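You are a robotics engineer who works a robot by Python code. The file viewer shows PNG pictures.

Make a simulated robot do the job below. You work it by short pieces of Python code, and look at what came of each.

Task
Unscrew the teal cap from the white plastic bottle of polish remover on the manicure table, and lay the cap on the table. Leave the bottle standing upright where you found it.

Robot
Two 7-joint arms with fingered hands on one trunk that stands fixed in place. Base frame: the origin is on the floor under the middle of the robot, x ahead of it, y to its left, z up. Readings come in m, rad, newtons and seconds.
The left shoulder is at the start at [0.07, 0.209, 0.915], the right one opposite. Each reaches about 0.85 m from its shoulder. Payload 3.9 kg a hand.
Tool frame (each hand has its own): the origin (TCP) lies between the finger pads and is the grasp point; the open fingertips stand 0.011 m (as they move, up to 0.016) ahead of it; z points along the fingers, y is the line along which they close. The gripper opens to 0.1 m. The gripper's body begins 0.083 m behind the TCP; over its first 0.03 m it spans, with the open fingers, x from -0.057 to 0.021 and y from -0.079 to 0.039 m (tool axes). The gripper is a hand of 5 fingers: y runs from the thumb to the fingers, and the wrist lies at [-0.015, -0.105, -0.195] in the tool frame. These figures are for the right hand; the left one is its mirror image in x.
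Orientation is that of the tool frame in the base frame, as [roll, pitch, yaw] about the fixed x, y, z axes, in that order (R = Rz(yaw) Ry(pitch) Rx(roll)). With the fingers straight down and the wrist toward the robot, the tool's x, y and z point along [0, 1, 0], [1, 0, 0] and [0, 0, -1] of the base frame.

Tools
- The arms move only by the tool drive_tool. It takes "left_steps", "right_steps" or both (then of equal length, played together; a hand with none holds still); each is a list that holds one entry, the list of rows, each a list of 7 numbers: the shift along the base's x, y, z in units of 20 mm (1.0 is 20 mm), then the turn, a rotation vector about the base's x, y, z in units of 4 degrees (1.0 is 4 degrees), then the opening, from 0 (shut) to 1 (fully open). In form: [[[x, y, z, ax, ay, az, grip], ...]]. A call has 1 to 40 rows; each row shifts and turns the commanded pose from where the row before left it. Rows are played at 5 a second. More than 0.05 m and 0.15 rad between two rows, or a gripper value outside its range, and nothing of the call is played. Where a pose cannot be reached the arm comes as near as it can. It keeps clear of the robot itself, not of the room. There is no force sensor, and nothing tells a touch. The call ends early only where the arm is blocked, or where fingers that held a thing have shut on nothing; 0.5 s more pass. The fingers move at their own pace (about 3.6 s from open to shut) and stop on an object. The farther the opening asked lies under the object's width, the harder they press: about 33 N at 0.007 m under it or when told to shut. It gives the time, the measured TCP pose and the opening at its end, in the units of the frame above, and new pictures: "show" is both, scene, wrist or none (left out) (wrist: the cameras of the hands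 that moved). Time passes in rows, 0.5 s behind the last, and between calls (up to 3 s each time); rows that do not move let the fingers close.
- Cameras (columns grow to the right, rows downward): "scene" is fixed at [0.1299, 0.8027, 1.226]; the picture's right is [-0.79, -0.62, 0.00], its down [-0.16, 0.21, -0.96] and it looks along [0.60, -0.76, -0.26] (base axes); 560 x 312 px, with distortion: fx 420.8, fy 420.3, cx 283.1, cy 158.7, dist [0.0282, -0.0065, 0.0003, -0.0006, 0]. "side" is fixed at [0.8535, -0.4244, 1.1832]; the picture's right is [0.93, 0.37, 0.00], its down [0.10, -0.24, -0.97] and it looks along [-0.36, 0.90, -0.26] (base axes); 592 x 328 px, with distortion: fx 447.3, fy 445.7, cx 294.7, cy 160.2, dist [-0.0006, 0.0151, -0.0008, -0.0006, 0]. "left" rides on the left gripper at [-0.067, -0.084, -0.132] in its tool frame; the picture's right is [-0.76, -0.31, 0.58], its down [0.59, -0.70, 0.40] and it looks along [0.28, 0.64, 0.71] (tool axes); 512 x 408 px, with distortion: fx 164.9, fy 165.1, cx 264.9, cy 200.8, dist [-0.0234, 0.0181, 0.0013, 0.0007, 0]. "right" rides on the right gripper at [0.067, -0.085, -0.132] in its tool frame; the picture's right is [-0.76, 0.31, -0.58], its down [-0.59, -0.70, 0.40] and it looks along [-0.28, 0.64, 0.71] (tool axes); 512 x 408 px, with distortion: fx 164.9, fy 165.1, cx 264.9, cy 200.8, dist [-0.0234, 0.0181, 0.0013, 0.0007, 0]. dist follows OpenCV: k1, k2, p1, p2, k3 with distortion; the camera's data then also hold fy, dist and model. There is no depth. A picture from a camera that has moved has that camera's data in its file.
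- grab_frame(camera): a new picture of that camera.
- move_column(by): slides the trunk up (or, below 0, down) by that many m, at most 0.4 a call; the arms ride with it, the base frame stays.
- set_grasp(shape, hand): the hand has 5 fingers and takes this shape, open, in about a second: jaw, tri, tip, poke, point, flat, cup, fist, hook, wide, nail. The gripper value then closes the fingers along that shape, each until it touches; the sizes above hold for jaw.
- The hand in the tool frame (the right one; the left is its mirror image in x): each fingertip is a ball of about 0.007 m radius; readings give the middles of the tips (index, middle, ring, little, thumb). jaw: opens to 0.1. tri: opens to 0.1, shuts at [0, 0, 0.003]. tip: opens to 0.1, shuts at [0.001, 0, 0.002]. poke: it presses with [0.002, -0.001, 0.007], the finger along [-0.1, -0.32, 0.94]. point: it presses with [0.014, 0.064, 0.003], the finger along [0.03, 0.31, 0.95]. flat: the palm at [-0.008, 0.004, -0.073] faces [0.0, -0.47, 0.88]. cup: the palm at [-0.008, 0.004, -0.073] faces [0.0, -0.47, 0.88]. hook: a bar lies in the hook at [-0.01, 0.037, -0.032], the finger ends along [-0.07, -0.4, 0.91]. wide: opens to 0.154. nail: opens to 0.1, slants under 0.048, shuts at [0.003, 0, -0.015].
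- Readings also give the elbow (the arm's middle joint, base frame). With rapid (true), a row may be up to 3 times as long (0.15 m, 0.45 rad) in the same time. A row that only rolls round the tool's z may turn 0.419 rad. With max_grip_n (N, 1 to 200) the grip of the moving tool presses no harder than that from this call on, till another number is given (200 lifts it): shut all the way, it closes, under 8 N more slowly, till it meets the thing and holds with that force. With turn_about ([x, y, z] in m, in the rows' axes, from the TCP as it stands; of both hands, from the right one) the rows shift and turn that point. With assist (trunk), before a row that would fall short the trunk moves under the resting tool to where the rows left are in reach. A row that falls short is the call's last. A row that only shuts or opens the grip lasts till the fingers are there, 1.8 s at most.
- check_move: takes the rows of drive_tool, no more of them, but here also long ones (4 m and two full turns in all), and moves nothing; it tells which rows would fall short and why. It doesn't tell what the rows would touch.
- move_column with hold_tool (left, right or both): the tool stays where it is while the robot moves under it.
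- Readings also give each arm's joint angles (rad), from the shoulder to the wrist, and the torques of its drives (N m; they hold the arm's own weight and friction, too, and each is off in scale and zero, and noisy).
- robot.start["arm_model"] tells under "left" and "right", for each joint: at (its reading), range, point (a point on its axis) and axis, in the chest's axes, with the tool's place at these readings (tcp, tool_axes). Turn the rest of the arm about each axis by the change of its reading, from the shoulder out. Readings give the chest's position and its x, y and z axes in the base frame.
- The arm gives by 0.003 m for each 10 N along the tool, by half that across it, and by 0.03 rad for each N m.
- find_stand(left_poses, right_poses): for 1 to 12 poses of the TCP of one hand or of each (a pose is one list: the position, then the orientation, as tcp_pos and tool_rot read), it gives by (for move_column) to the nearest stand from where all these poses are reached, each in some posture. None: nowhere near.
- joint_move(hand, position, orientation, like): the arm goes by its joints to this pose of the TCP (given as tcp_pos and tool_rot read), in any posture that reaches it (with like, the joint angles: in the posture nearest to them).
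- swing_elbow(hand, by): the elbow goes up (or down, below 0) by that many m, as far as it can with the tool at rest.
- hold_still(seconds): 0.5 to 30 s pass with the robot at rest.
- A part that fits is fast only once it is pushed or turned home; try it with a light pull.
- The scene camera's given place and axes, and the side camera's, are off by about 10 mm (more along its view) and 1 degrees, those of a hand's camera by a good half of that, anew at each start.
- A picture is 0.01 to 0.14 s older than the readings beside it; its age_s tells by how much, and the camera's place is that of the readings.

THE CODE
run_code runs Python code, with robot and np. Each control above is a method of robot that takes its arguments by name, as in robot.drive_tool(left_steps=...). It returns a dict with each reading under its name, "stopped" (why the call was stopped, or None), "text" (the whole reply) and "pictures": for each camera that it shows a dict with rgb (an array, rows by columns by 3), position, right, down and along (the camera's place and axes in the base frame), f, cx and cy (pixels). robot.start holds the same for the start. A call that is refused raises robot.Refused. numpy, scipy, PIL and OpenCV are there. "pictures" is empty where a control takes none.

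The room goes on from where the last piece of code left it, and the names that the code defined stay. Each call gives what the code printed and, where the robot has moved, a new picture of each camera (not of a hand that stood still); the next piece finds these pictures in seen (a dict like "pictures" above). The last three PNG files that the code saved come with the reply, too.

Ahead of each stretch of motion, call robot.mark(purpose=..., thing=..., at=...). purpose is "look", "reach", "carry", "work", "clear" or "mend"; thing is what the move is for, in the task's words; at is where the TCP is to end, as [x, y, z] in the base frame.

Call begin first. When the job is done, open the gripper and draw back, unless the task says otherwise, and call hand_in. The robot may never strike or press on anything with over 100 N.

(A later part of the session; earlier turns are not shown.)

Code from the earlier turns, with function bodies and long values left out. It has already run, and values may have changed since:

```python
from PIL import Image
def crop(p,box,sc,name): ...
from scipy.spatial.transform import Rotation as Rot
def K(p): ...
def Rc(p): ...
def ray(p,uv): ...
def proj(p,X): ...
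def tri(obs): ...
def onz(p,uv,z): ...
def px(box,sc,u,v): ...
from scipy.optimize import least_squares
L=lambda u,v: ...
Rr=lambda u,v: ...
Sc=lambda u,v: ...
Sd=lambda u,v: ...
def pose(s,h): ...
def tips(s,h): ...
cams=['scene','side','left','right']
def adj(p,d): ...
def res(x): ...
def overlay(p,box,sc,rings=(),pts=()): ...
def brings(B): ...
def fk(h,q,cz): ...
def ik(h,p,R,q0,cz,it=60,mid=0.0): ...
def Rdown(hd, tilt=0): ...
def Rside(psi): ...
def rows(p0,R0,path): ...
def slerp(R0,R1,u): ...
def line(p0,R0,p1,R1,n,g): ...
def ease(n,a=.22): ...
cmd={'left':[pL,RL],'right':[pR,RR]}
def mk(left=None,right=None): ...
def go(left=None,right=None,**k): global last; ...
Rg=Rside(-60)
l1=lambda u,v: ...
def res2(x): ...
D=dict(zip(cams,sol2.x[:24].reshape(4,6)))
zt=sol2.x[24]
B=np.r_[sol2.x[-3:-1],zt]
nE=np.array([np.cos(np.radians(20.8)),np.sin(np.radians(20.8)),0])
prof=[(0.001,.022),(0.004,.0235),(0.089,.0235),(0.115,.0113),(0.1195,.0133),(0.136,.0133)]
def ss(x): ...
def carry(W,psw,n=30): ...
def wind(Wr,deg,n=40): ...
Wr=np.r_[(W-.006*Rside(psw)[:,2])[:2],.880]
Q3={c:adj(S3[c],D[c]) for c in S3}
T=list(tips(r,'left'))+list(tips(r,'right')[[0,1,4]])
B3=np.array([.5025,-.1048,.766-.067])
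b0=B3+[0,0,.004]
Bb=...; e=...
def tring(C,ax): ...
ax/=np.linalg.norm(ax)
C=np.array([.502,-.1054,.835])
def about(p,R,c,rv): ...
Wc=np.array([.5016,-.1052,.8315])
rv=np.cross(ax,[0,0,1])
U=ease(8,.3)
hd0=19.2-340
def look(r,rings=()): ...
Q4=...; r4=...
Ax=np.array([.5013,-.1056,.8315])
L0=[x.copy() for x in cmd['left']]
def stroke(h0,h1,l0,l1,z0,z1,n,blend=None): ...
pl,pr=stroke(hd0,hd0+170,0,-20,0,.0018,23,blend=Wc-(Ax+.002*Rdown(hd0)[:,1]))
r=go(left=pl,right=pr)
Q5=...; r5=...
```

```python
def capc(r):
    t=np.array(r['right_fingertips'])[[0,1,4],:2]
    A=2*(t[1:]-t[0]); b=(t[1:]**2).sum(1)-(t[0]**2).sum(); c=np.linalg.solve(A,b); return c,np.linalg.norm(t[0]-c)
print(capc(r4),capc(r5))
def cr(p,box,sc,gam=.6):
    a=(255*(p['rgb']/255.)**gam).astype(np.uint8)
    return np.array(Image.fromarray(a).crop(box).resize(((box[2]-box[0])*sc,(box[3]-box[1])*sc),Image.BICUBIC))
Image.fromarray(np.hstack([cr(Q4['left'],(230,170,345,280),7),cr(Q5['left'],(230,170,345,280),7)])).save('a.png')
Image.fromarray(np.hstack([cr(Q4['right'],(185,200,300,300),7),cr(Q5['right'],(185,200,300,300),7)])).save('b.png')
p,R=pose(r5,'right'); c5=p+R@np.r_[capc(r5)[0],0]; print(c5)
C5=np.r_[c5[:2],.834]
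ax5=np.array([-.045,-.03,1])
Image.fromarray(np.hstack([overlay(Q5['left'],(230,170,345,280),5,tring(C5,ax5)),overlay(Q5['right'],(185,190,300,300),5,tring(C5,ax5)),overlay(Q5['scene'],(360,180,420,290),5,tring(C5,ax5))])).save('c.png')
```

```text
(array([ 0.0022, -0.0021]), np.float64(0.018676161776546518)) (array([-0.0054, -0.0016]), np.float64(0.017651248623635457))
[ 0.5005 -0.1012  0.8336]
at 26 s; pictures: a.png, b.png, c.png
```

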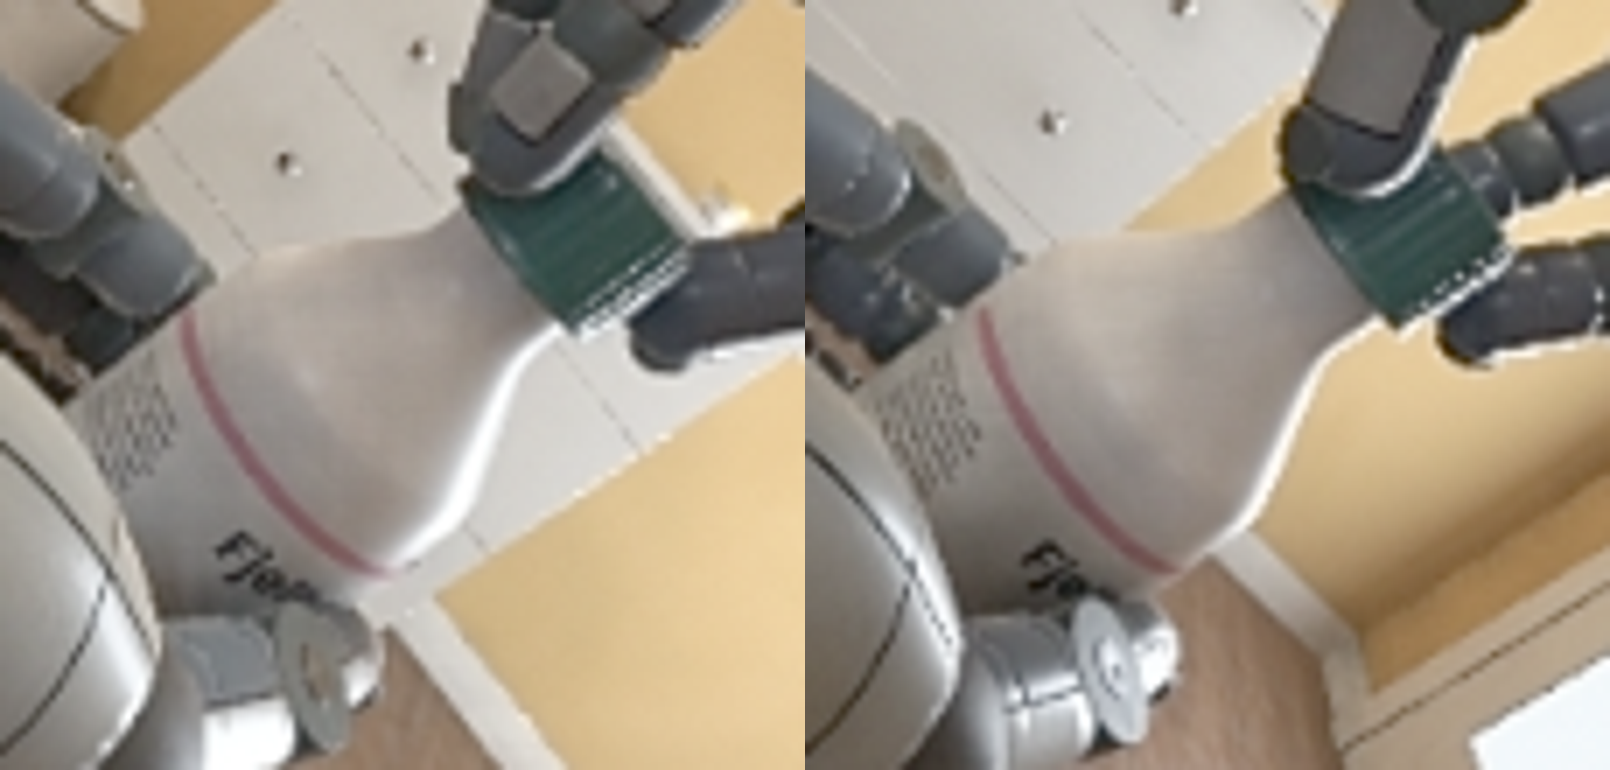

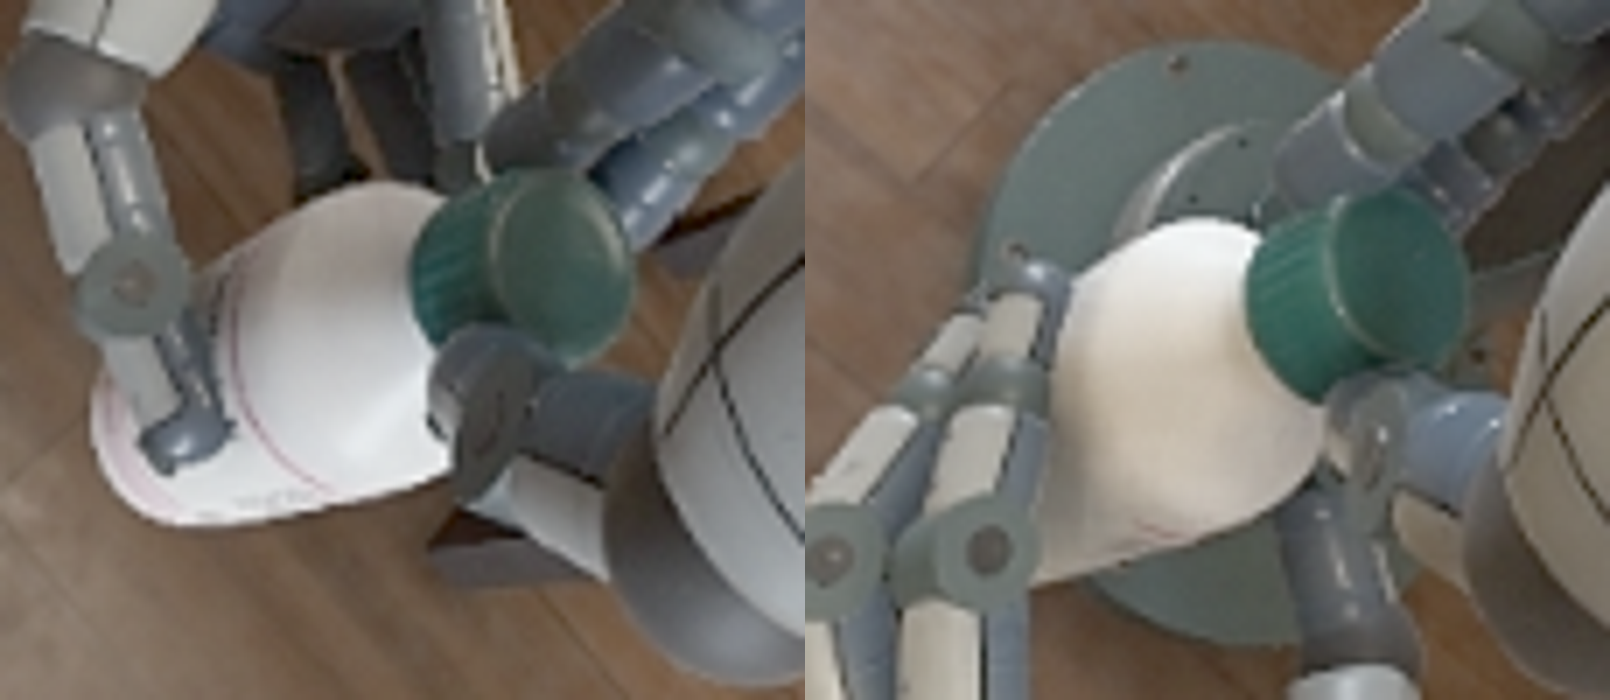

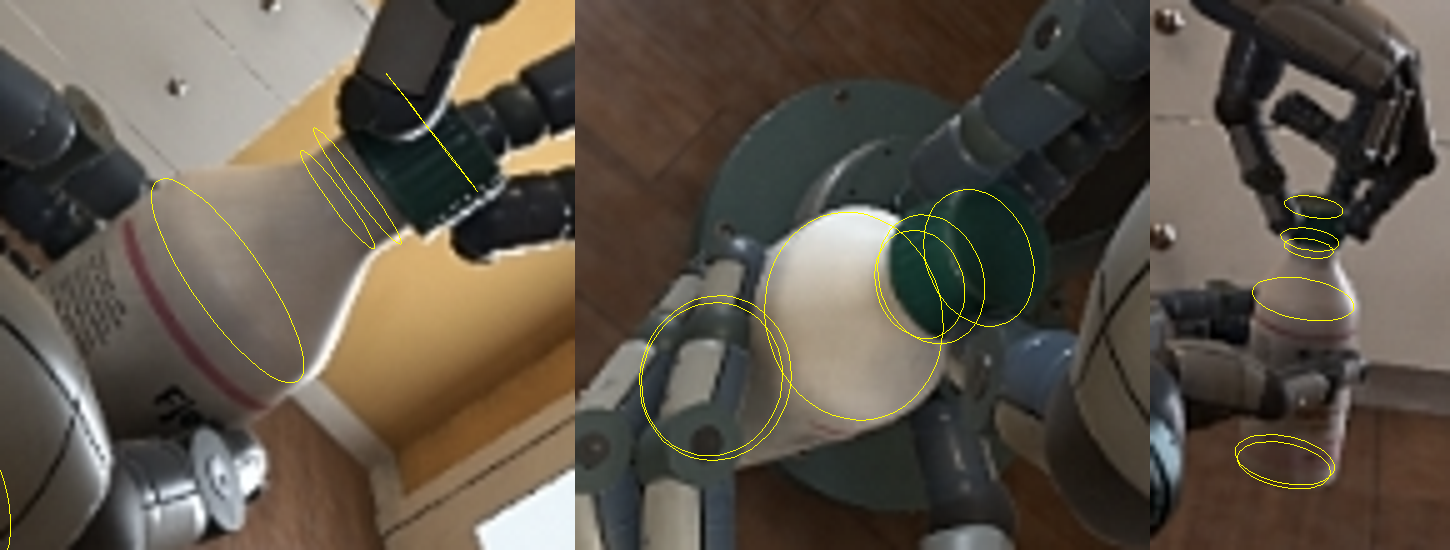

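```python
def stroke2(h0,h1,dl,dz,off,cxy,n):
    p0,R0=cmd['right']; off=np.r_[off,0]; c0=p0+R0@off; c1=np.r_[cxy,c0[2]]; Ls=[x.copy() for x in cmd['left']]
    pl=[];pr=[]
    for u in ease(n,.13):
        R=Rdown(h0+(h1-h0)*u); c=c0+(c1-c0)*ss(2*u)+[0,0,dz*u]
        pr.append((c-R@off,R,0)); pl.append((*about(*Ls,c1,[0,0,np.radians(dl*u)]),0))
    return pl,pr
pl,pr=stroke2(hd0+170,hd0+340,-20,.0032,[-.0048,-.0016],[.5003,-.1037],23)
robot.mark(purpose='work',thing='teal cap',at=pr[-1][0].tolist())
r=go(left=pl,right=pr)
if r:
    Q6=look(r,tring(C,np.array([0,0,1.]))); r6=r; print(capc(r))
    Image.fromarray(np.hstack([cr(Q5['left'],(230,170,345,280),7),cr(Q6['left'],(230,170,345,280),7)])).save('a.png')
    Image.fromarray(np.hstack([cr(Q5['right'],(185,200,300,300),7),cr(Q6['right'],(185,200,300,300),7)])).save('b.png')
```

```text
left 23 max step 8.329446279793426e-05 0.017444541077931034
right 23 max step 0.0008532146750635536 0.1482785991624134
left err [-0.0005 -0.0019  0.0004] [-0.0023 -0.0019  0.0037]
right err [ 0.0019 -0.0001  0.0003] [-0.0001 -0.0028  0.0081]
None
t: 31.1
left_tcp_pos: [0.4993, -0.1103, 0.7653]
left_tool_rot: [2.374, 1.526, -0.153]
left_finger_gap: 0.0287
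left_shape: jaw
left_fingertips: [[-0.0058, 0.0206, 0.0041], [0.0123, 0.0224, 0.0026], [0.0282, 0.0213, 0.0014], [0.0437, 0.0237, -0.0106], [0.0016, -0.0277, 0.0027]]
left_joint angles: [1.239, 0.379, 1.634, 1.098, 0.216, -1.363, 0.133]
left_joint torques: [27.36, -0.47, 6.36, 1.69, 1.88, 0.43, 0.13]
left_elbow: [0.3345, 0.2873, 0.8239]
right_tcp_pos: [0.5021, -0.0987, 0.8368]
right_tool_rot: [3.139, 0.001, 1.914]
right_finger_gap: 0.0142
right_shape: tri
right_fingertips: [[0.007, 0.0141, 0.0027], [-0.0106, 0.014, 0.0033], [-0.0229, -0.0203, -0.0563], [-0.0317, -0.0171, -0.0623], [-0.0043, -0.0199, 0.0016]]
right_joint angles: [2.48, 0.894, 0.953, 2.11, 1.319, 1.127, -2.604]
right_joint torques: [9.63, -2.55, 7.29, -3.44, 0.07, -0.55, 0.09]
right_elbow: [0.208, -0.4197, 1.0613]
left joints allow a turn about the tool's z of: [0.698, -1.745]
right joints allow a turn about the tool's z of: [5.934, -0.175]
trunk travel left (down, up): [-0.556, 0.284]
chest position: [0.0005, -0.001, 0.9147]
chest axes: [[1.0, 0.0, -0.0002], [0.0, 1.0, 0.0001], [0.0002, -0.0001, 1.0]]
(array([-0.0017, -0.0019]), np.float64(0.01820210953284934))
at 31 s; pictures: scene, right, left, side, c.png, a.png, b.png
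```

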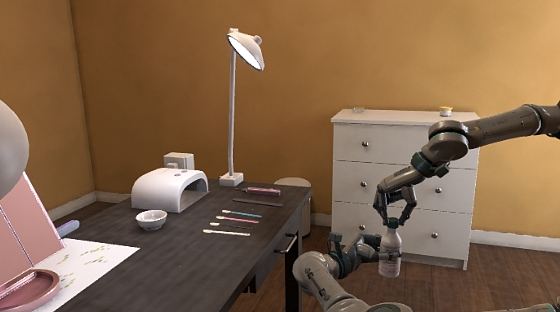

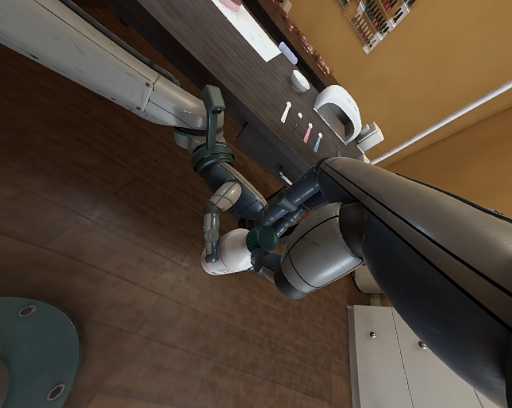

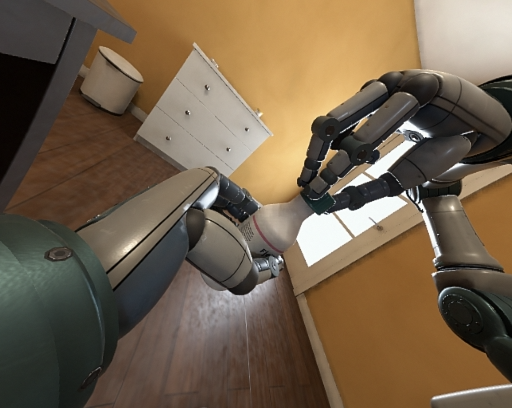

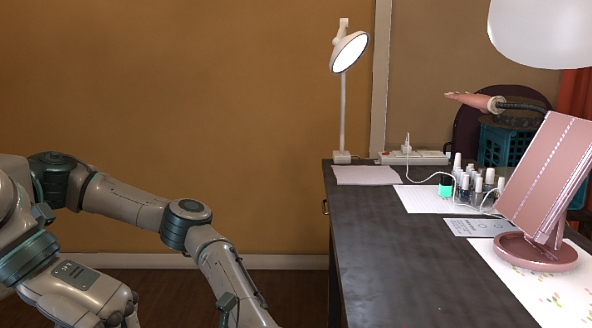

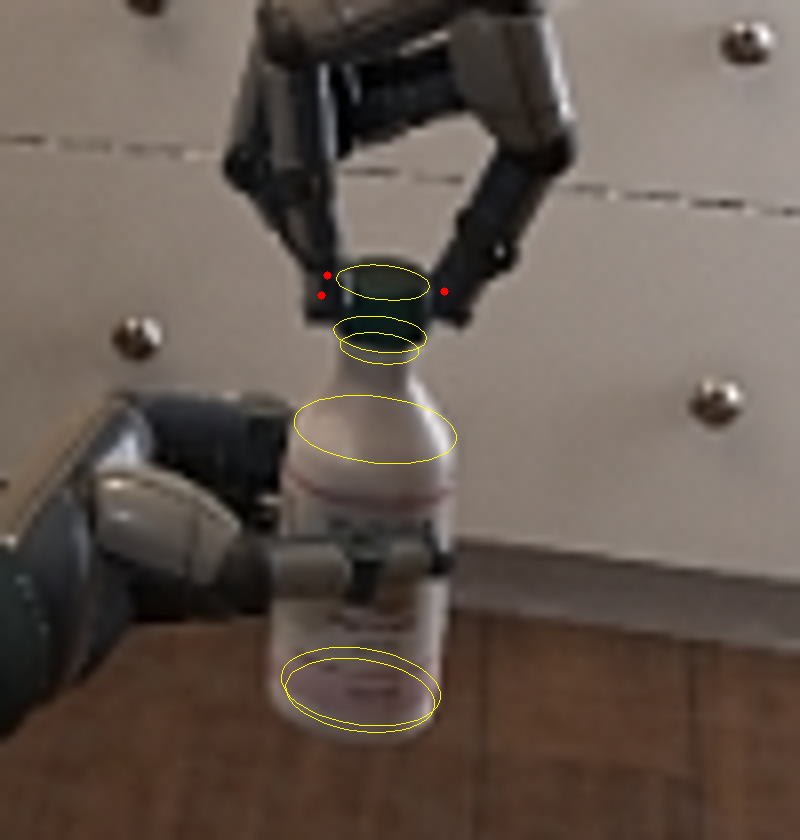

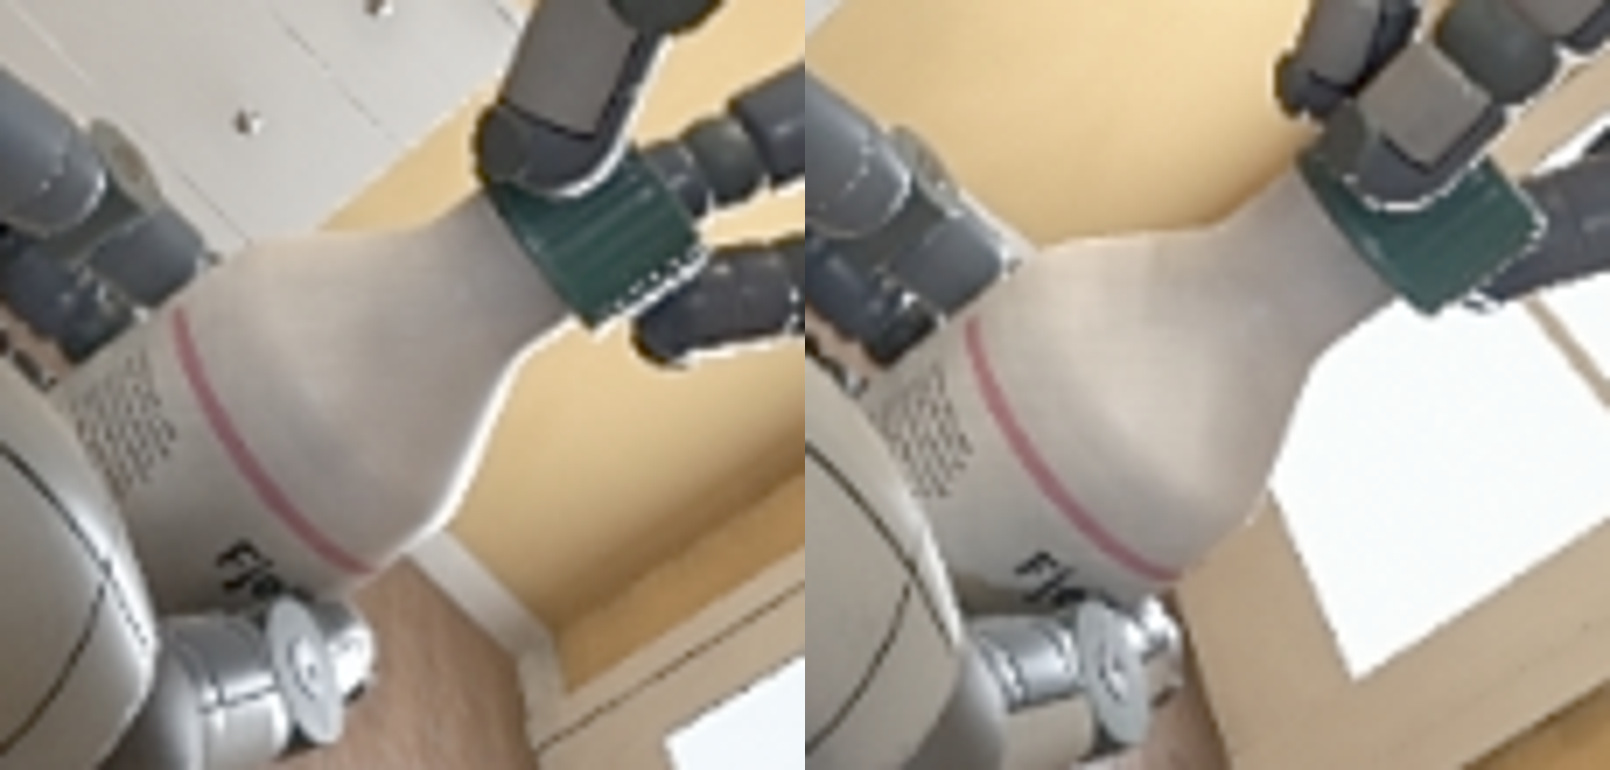

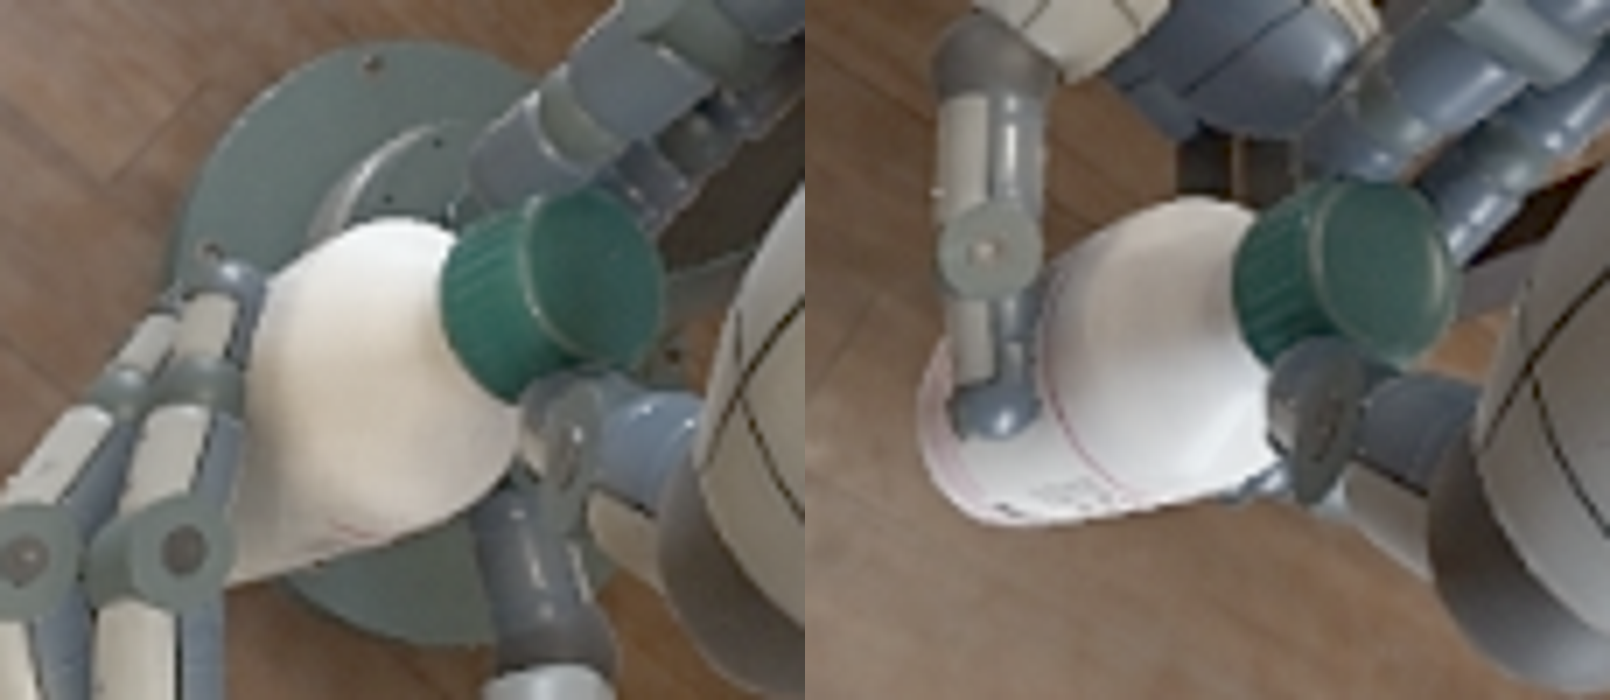

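```python
p0,R0=cmd['right']; p1=p0+[0,-.001,.004]
robot.mark(purpose='work',thing='teal cap',at=p1.tolist())
r=go(right=line(p0,R0,p1,R0,3,0))
if r:
    Q7=look(r,tring(C,np.array([0,0,1.]))); r7=r; print(capc(r))
    Image.fromarray(np.hstack([cr(Q6['left'],(230,170,345,280),7),cr(Q7['left'],(230,170,345,280),7)])).save('a.png')
    Image.fromarray(np.hstack([cr(Q6['right'],(185,200,300,300),7),cr(Q7['right'],(185,200,300,300),7)])).save('b.png')
```

```text
right 3 max step 0.0013743685418726242 0.0
right err [ 0.0009 -0.0003 -0.0001] [0.0004 0.0018 0.0061]
None
t: 32.0
left_tcp_pos: [0.4995, -0.1108, 0.7654]
left_tool_rot: [2.458, 1.525, -0.079]
left_finger_gap: 0.0287
left_shape: jaw
left_fingertips: [[-0.0058, 0.0206, 0.0041], [0.0115, 0.0221, 0.0032], [0.0275, 0.0218, 0.0013], [0.0446, 0.0222, -0.0112], [0.0001, -0.0284, 0.0028]]
left_joint angles: [1.243, 0.37, 1.632, 1.084, 0.22, -1.379, 0.141]
left_joint torques: [27.7, -1.32, 5.86, 0.96, 1.58, 0.53, 0.27]
left_elbow: [0.3363, 0.2858, 0.8242]
right_tcp_pos: [0.5011, -0.0999, 0.8404]
right_tool_rot: [-3.14, -0.001, 1.912]
right_finger_gap: 0.0141
right_shape: tri
right_fingertips: [[0.007, 0.0141, 0.0027], [-0.0098, 0.0145, 0.0027], [-0.0229, -0.0203, -0.0563], [-0.0317, -0.0171, -0.0623], [-0.0029, -0.0187, 0.0019]]
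right_joint angles: [2.485, 0.897, 0.955, 2.103, 1.33, 1.134, -2.62]
right_joint torques: [10.66, -2.63, 7.6, -3.26, 0.1, -0.49, 0.09]
right_elbow: [0.2081, -0.4174, 1.0607]
right joints allow a turn about the tool's z of: [5.934, -0.175]
trunk travel left (down, up): [-0.556, 0.284]
chest position: [0.0005, -0.001, 0.9147]
chest axes: [[1.0, 0.0, -0.0001], [0.0, 1.0, 0.0001], [0.0001, -0.0001, 1.0]]
(array([-0.0018, -0.0011]), np.float64(0.017588802174857462))
at 32 s; pictures: scene, right, side, c.png, a.png, b.png
```

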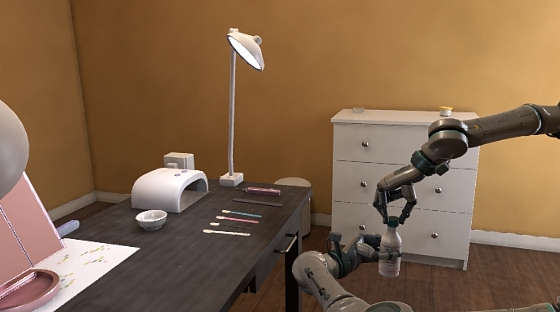

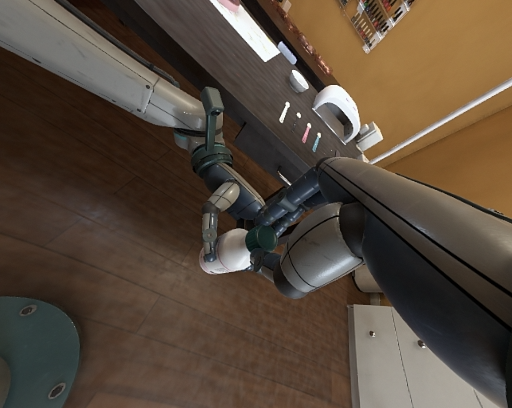

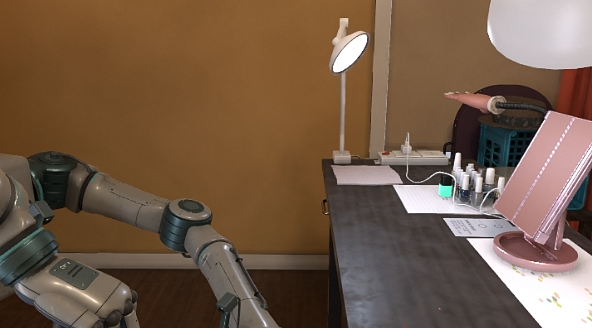

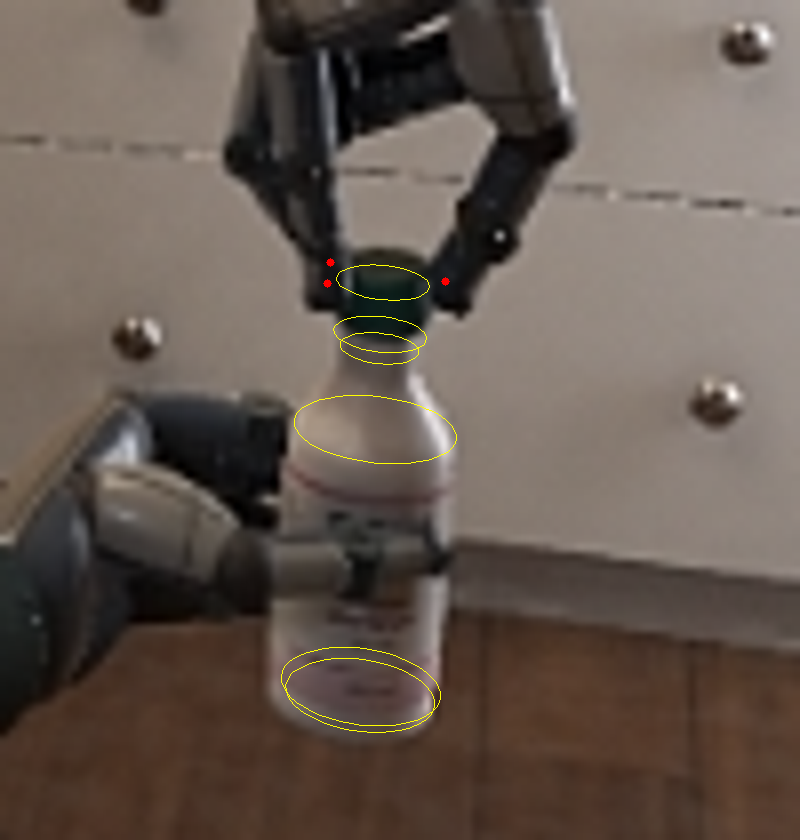

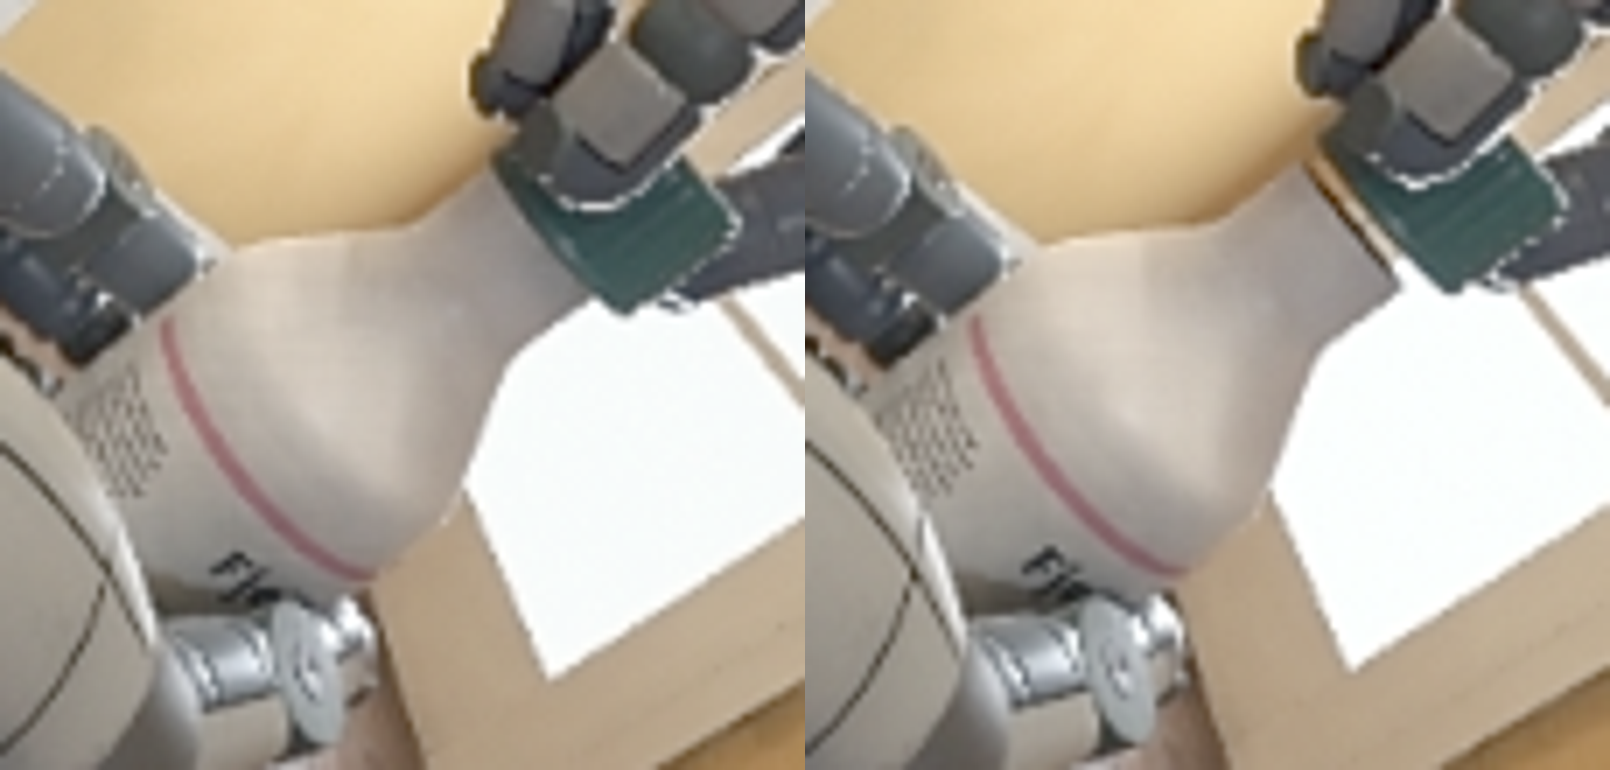

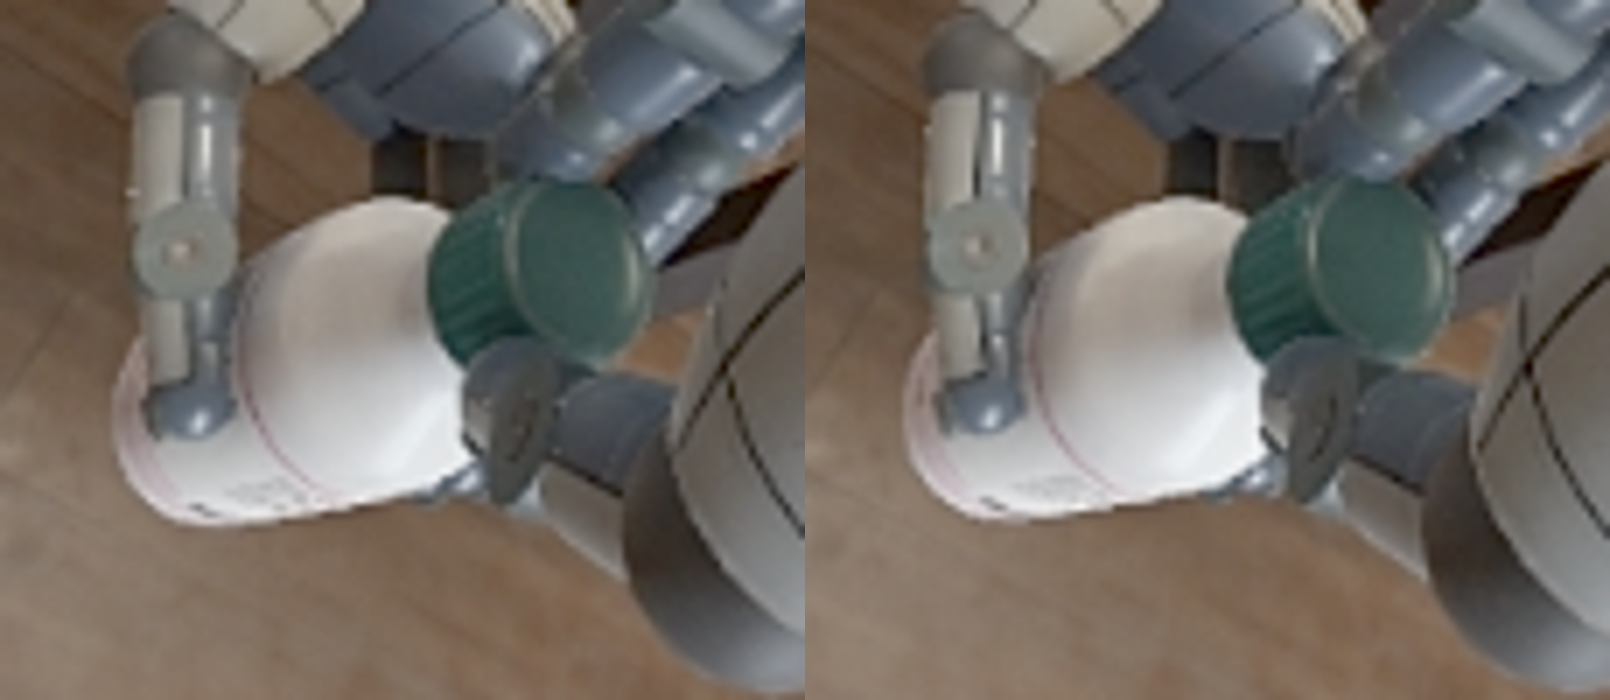

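```python
# bottle axis from neck top and base
def sil_dist(p,rings,uv):
    t=np.linspace(0,2*np.pi,90)
    pts=np.vstack([proj(p,c+r*np.c_[np.cos(t),np.sin(t),0*t]@R.T) for c,r,R in rings])
    a=np.linspace(0,2*np.pi,720); N=np.c_[np.cos(a),np.sin(a)]
    return (N@uv-(N@pts.T).max(1)).max()
def body(x,pf):
    a=np.r_[x[3:5],1]; a/=np.linalg.norm(a); R=Rot.from_rotvec(np.cross([0,0,1],a)).as_matrix()
    return [(x[:3]+a*h,r,R) for h,r in pf]
pfb=[(0.001,.022),(0.004,.0235),(0.089,.0235)]; pfn=[(.113,.0108),(.127,.0108)]
ob=[('left',pfn,px((230,170),7,498,162)),('left',pfn,px((230,170),7,597,288)),('left',pfn,px((230,170),7,450,197)),('left',pfn,px((230,170),7,550,322)),('left',pfn,px((230,170),7,552,222)),
('left',pfb,px((230,170),7,170,315)),('left',pfb,px((230,170),7,380,572)),
('right',pfb,px((185,200),7,98,425)),('right',pfb,px((185,200),7,225,523)),('right',pfb,px((185,200),7,378,197))]
ob+=[('scene',pfb,px((345,185),8,u-4,v-7)) for u,v in [(269,680),(439,700),(285,480),(457,480),(360,747)]]
f=lambda x:[sil_dist(Q7[c],body(x,pf),uv) for c,pf,uv in ob]
sb=least_squares(f,[.503,-.105,.698,0,0],diff_step=None,x_scale=[.001]*3+[.01]*2); print(sb.x,sb.fun)
pfc=[(0,.0133),(.0165,.0133)]
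oc=[('left',px((230,170),7,u-805,v)) for u,v in [(1322,140),(1380,220),(1450,295),(1520,252),(1545,180),(1515,142)]]+[('right',px((185,200),7,u-805,v)) for u,v in [(1227,285),(1350,178),(1453,275),(1410,362),(1250,225)]]
sc_=least_squares(lambda x:[sil_dist(Q7[c],body(x,pfc),uv) for c,uv in oc],[.5,-.102,.827,0,0],x_scale=[.001]*3+[.01]*2); print(sc_.x,sc_.fun)
p,R=pose(r7,'right'); capT=R.T@(sc_.x[:3]-p); capA=R.T@np.r_[sc_.x[3:],1]; print('cap bottom in tool',capT,capA)
p,R=pose(r7,'left'); botT=R.T@(sb.x[:3]-p); botA=R.T@np.r_[sb.x[3:],1]; botA/=np.linalg.norm(botA); print('bottle base in tool',botT,botA)
rg=body(sb.x,pfb+pfn)+body(sc_.x,pfc)
Image.fromarray(np.hstack([overlay(Q7['left'],(230,170,345,280),5,rg),overlay(Q7['right'],(185,190,300,300),5,rg),overlay(Q7['scene'],(360,180,420,290),5,rg)])).save('c.png')
tE=np.array([-nE[1],nE[0],0])
for nn,tl in [(.765,12),(.765,14),(.765,16),(.77,16),(.77,18),(.775,20)]:
    Pc=nn*nE-.165*tE+[0,0,zt+.017]; p0,R0=cmd['right']
    path=line(p0,R0,p0+[0,0,.03],R0,1,0)+line(p0+[0,0,.03],R0,Pc+[0,0,.02],Rdown(18,tl),14,0)+[(Pc,Rdown(18,tl),0)]
    print(nn,tl,Pc,np.linalg.norm(Pc+Rdown(18,tl)@[-.015,-.105,-.195]-[.07,-.209,.915]),robot.check_move(right_steps=[rows(p0,R0,path)])['text'].split('\n')[0][:200])
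```

```text
[ 0.5036 -0.1039  0.6967 -0.0099  0.0244] [ 0.1616 -0.1939 -0.0161 -1.044  -0.2172 -1.4692  0.3287 -0.3735  0.5753  0.6521  1.2029  0.121   0.4064  0.679  -0.108 ]
[ 0.4993 -0.1044  0.8286  0.0247  0.0868] [ 0.6032 -0.2938  0.389   0.3826  0.1577  0.2281 -0.3961 -0.6741  0.4431 -0.1955  0.5866]
cap bottom in tool [-0.0036 -0.0031  0.0118] [ 0.0745  0.0507 -1.    ]
bottle base in tool [ 0.0688 -0.0053 -0.0048] [-0.9991  0.0032 -0.0412]
0.765 12 [0.7737 0.1174 0.7842] 0.6328901379624051 right hand would fall short: row 15 (row 15: joint 7 at its end (1 is at the shoulder); short by 0.01 m and 0.0 rad; no clear posture reaches the last pose from here; with assist the robot looks for a
0.765 14 [0.7737 0.1174 0.7842] 0.6268482787295567 every row is in reach
0.765 16 [0.7737 0.1174 0.7842] 0.621014908448373 every row is in reach
0.77 16 [0.7784 0.1192 0.7842] 0.6259952185846557 every row is in reach
0.77 18 [0.7784 0.1192 0.7842] 0.6203847503884766 every row is in reach
0.775 20 [0.7831 0.121  0.7842] 0.6199915110985303 every row is in reach
at 32 s; pictures: scene, side, c.png
```

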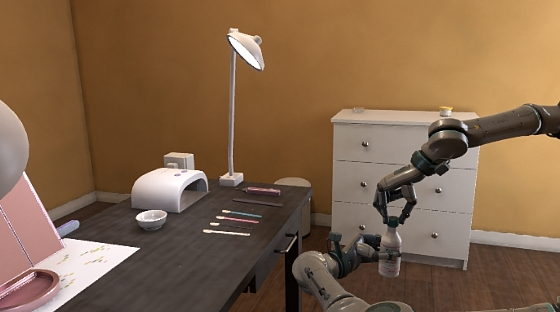

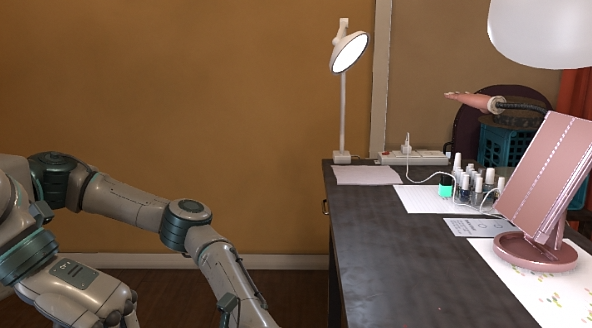

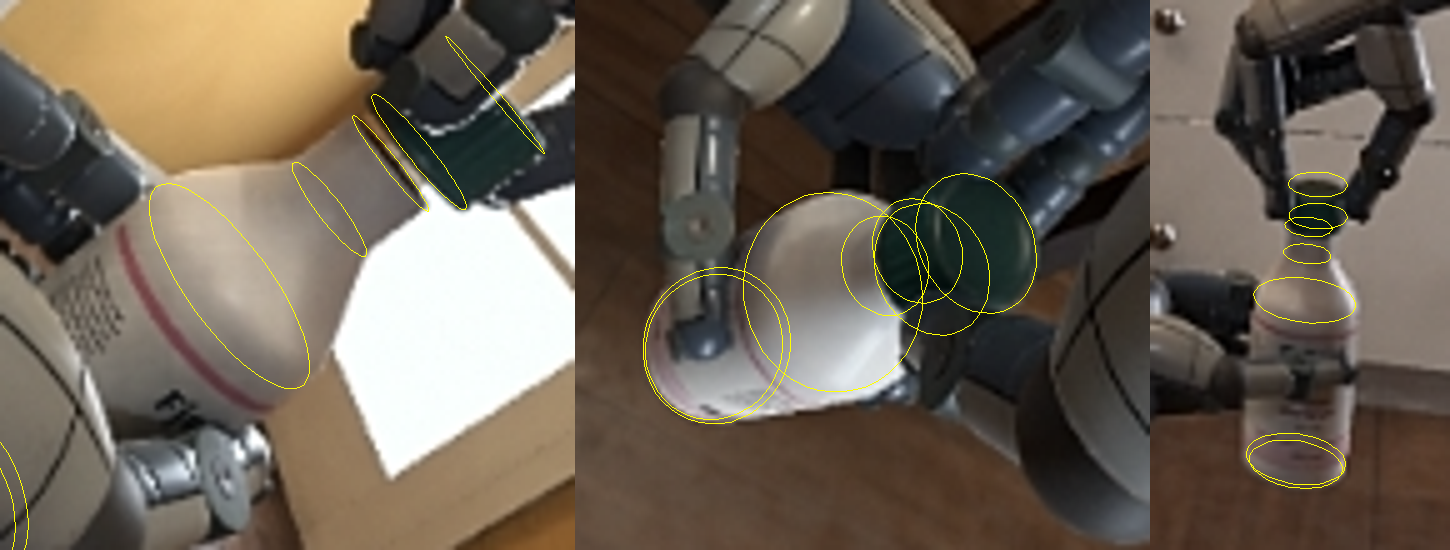

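```python
# left: final pose with the bottle plumb over B
a=Rg@botA; RLf=Rot.from_rotvec(np.cross(a,[0,0,1])).as_matrix()@Rg; pLf=B-RLf@botT
RRf=Rdown(16,17)@Rot.from_rotvec([0,.04,0]).as_matrix(); print('cap axis',RRf@capA, (RRf@capA)@tE)
Pc=.769*nE-.165*tE+[0,0,zt+.017]
print(pLf,Pc,np.linalg.norm(Pc+RRf@[-.015,-.105,-.195]-[.07,-.209,.915]))
pl0,Rl0=cmd['left']; pr0,Rr0=cmd['right']; N=36
def bez(Ps,u): return (1-u)**3*Ps[0]+3*u*(1-u)**2*Ps[1]+3*u*u*(1-u)*Ps[2]+u**3*Ps[3]
UL=np.r_[0,0,ease(N-2,.3)]; UR=np.r_[np.zeros(9),ease(N-9,.35)]
pl=[];pr=[]
for i in range(N):
    u=UL[i]; p=bez([pl0,pl0+.14*tE+.05*nE,pLf-.17*nE-.03*tE,pLf],u)
    p[2]=pl0[2]+(pLf[2]+.028-pl0[2])*ss((u-.03)/.47)-.016*ss((u-.75)/.25)
    pl.append((p,slerp(Rl0,RLf,u),0))
    v=UR[i]; p=pr0+(Pc-pr0)*v; p[2]=pr0[2]+.04*ss((i+1)/8)+(Pc[2]+.012-pr0[2]-.04)*ss((v-.3)/.7)
    pr.append((p,slerp(Rr0,RRf,ss(v*1.1)),0))
print(robot.check_move(**mk(pl,pr))['text'].split('\n')[0])
from scipy.spatial.distance import cdist
HL=np.array([botT+botA*h for h in (0.02,.06,.11)]+[[0,.05,-.03],[.045,.04,-.03],[0,.03,-.075],[.045,.03,-.075],[0,-.045,-.06],[.015,-.07,-.15],[.015,-.105,-.195],[-.067,-.084,-.132]])
HR=np.array([[0,0,.005],[0,.04,-.03],[0,.03,-.075],[-.045,.03,-.075],[0,-.045,-.06],[-.015,-.07,-.15],[-.015,-.105,-.195],[.067,-.084,-.132]])
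ql=r7['left_joint angles']
for i in range(0,N,2):
    A_=pl[i][0]+HL@pl[i][1].T; B_=pr[i][0]+HR@pr[i][1].T
    dt=np.hypot(np.maximum(0,.72-A_@nE),np.maximum(0,A_[:,2]-zt)).min()
    ql,e=ik('left',pl[i][0],pl[i][1],ql,.915)
    print(i,round(cdist(A_,B_).min(),3),round(dt,3),np.round(ql,2))
```

```text
cap axis [-0.2445 -0.0342  0.9732] 0.05482505367482413
[0.8186 0.2814 0.8358] [0.7775 0.1188 0.7842] 0.6213790563305205
left 36 max step 0.02479609031637391 0.062353262773932425
right 36 max step 0.0225368075410191 0.02843533942309879
every row is in reach
0 0.031 0.127 [ 1.24  0.37  1.63  1.08  0.22 -1.38  0.14]
2 0.042 0.128 [ 1.24  0.38  1.63  1.09  0.22 -1.37  0.14]
4 0.058 0.129 [ 1.23  0.42  1.63  1.14  0.21 -1.34  0.12]
6 0.071 0.13 [ 1.23  0.5   1.64  1.22  0.2  -1.27  0.1 ]
8 0.079 0.132 [ 1.22  0.6   1.65  1.32  0.18 -1.18  0.07]
10 0.088 0.131 [ 1.23  0.73  1.66  1.43  0.17 -1.09  0.05]
12 0.105 0.131 [ 1.25  0.86  1.69  1.53  0.17 -0.99  0.05]
14 0.119 0.12 [ 1.28  0.96  1.7   1.58  0.16 -0.91  0.07]
16 0.131 0.097 [ 1.31  1.04  1.72  1.58  0.15 -0.85  0.09]
18 0.142 0.074 [ 1.32  1.07  1.73  1.55  0.14 -0.79  0.09]
20 0.151 0.056 [ 1.32  1.08  1.73  1.48  0.14 -0.72  0.07]
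22 0.158 0.053 [ 1.33  1.07  1.74  1.4   0.13 -0.66  0.05]
24 0.164 0.048 [ 1.34  1.03  1.74  1.3   0.11 -0.59  0.03]
26 0.165 0.044 [ 1.34  0.97  1.74  1.17  0.1  -0.52  0.01]
28 0.164 0.038 [ 1.34  0.9   1.75  1.06  0.09 -0.47 -0.03]
30 0.163 0.034 [ 1.34  0.84  1.76  0.96  0.09 -0.43 -0.05]
32 0.161 0.032 [ 1.34  0.8   1.76  0.88  0.08 -0.41 -0.06]
34 0.16 0.032 [ 1.35  0.77  1.77  0.84  0.08 -0.4  -0.07]
at 32 s; pictures: scene, side
```

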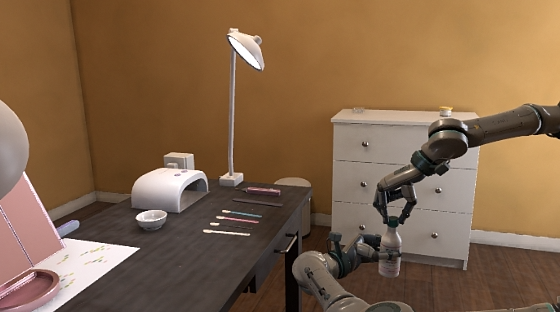

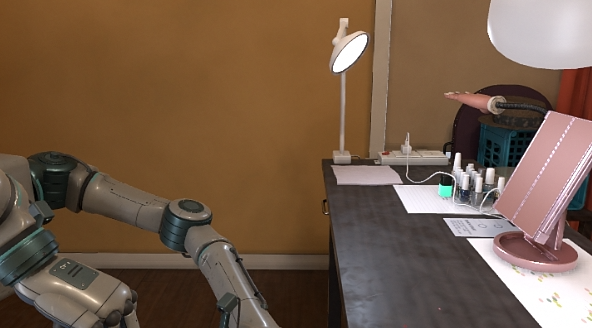

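```python
robot.mark(purpose='carry',thing='teal cap',at=Pc.tolist())
r=go(left=pl,right=pr)
def held(r):
    p,R=pose(r,'left'); a=R@botA; rb=body(np.r_[p+R@botT,a[:2]/a[2]],pfb+pfn)
    p,R=pose(r,'right'); a=R@capA; rc=body(np.r_[p+R@capT,a[:2]/a[2]],pfc); return rb+rc
def look2(r,rg):
    Qs={c:adj(robot.grab_frame(camera=c)['pictures'][c],D[c]) for c in cams}
    T=list(tips(r,'right')[[0,1,4]])
    Image.fromarray(overlay(Qs['left'],(200,160,380,408),5,rg,T)).save('a.png')
    Image.fromarray(overlay(Qs['right'],(60,40,320,310),4,rg,T)).save('b.png')
    Image.fromarray(np.hstack([overlay(Qs['scene'],(145,185,285,295),6,rg,T),overlay(Qs['side'],(360,210,470,320),6,rg,T)])).save('c.png')
    return Qs
if r: r8=r; Q8=look2(r,held(r))
```

```text
left 36 max step 0.02479609031637391 0.062353262773932425
right 36 max step 0.0225368075410191 0.02843533942309879
left err [-0.0006  0.0014 -0.0008] [-0.0016 -0.0003  0.0002]
right err [ 0.0023  0.0002 -0.0007] [-0.001  -0.001  -0.0018]
None
t: 39.7
left_tcp_pos: [0.818, 0.2828, 0.847]
left_tool_rot: [3.075, 1.531, 2.028]
left_finger_gap: 0.0281
left_shape: jaw
left_fingertips: [[-0.0043, 0.0221, 0.0038], [0.0112, 0.0203, 0.0024], [0.027, 0.0203, 0.0006], [0.0434, 0.0201, -0.0106], [-0.0015, -0.0273, 0.0021]]
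left_joint angles: [1.34, 0.77, 1.784, 0.836, 0.051, -0.403, -0.049]
left_joint torques: [29.91, 2.24, 5.49, 1.21, 0.61, 0.0, -0.01]
left_elbow: [0.2945, 0.389, 0.8703]
right_tcp_pos: [0.7798, 0.119, 0.7955]
right_tool_rot: [2.844, -0.037, 1.86]
right_finger_gap: 0.0155
right_shape: tri
right_fingertips: [[0.0081, 0.0123, 0.0025], [-0.0081, 0.0154, 0.004], [-0.0229, -0.0203, -0.0563], [-0.0317, -0.0171, -0.0623], [0.0009, -0.0199, 0.0023]]
right_joint angles: [1.73, -0.22, 1.185, 0.433, 1.421, 0.766, -2.796]
right_joint torques: [18.34, 1.49, 2.97, -3.18, -0.28, -0.83, 0.09]
right_elbow: [0.3452, -0.1219, 0.9477]
left joints allow a turn about the tool's z of: [0.524, -0.873]
right joints allow a turn about the tool's z of: [0.175, 0.0]
trunk travel left (down, up): [-0.556, 0.284]
chest position: [0.0007, 0.0005, 0.9151]
chest axes: [[1.0, 0.0, -0.0003], [0.0, 1.0, -0.0002], [0.0003, 0.0002, 1.0]]
at 40 s; pictures: scene, right, left, side, a.png, b.png, c.png
```

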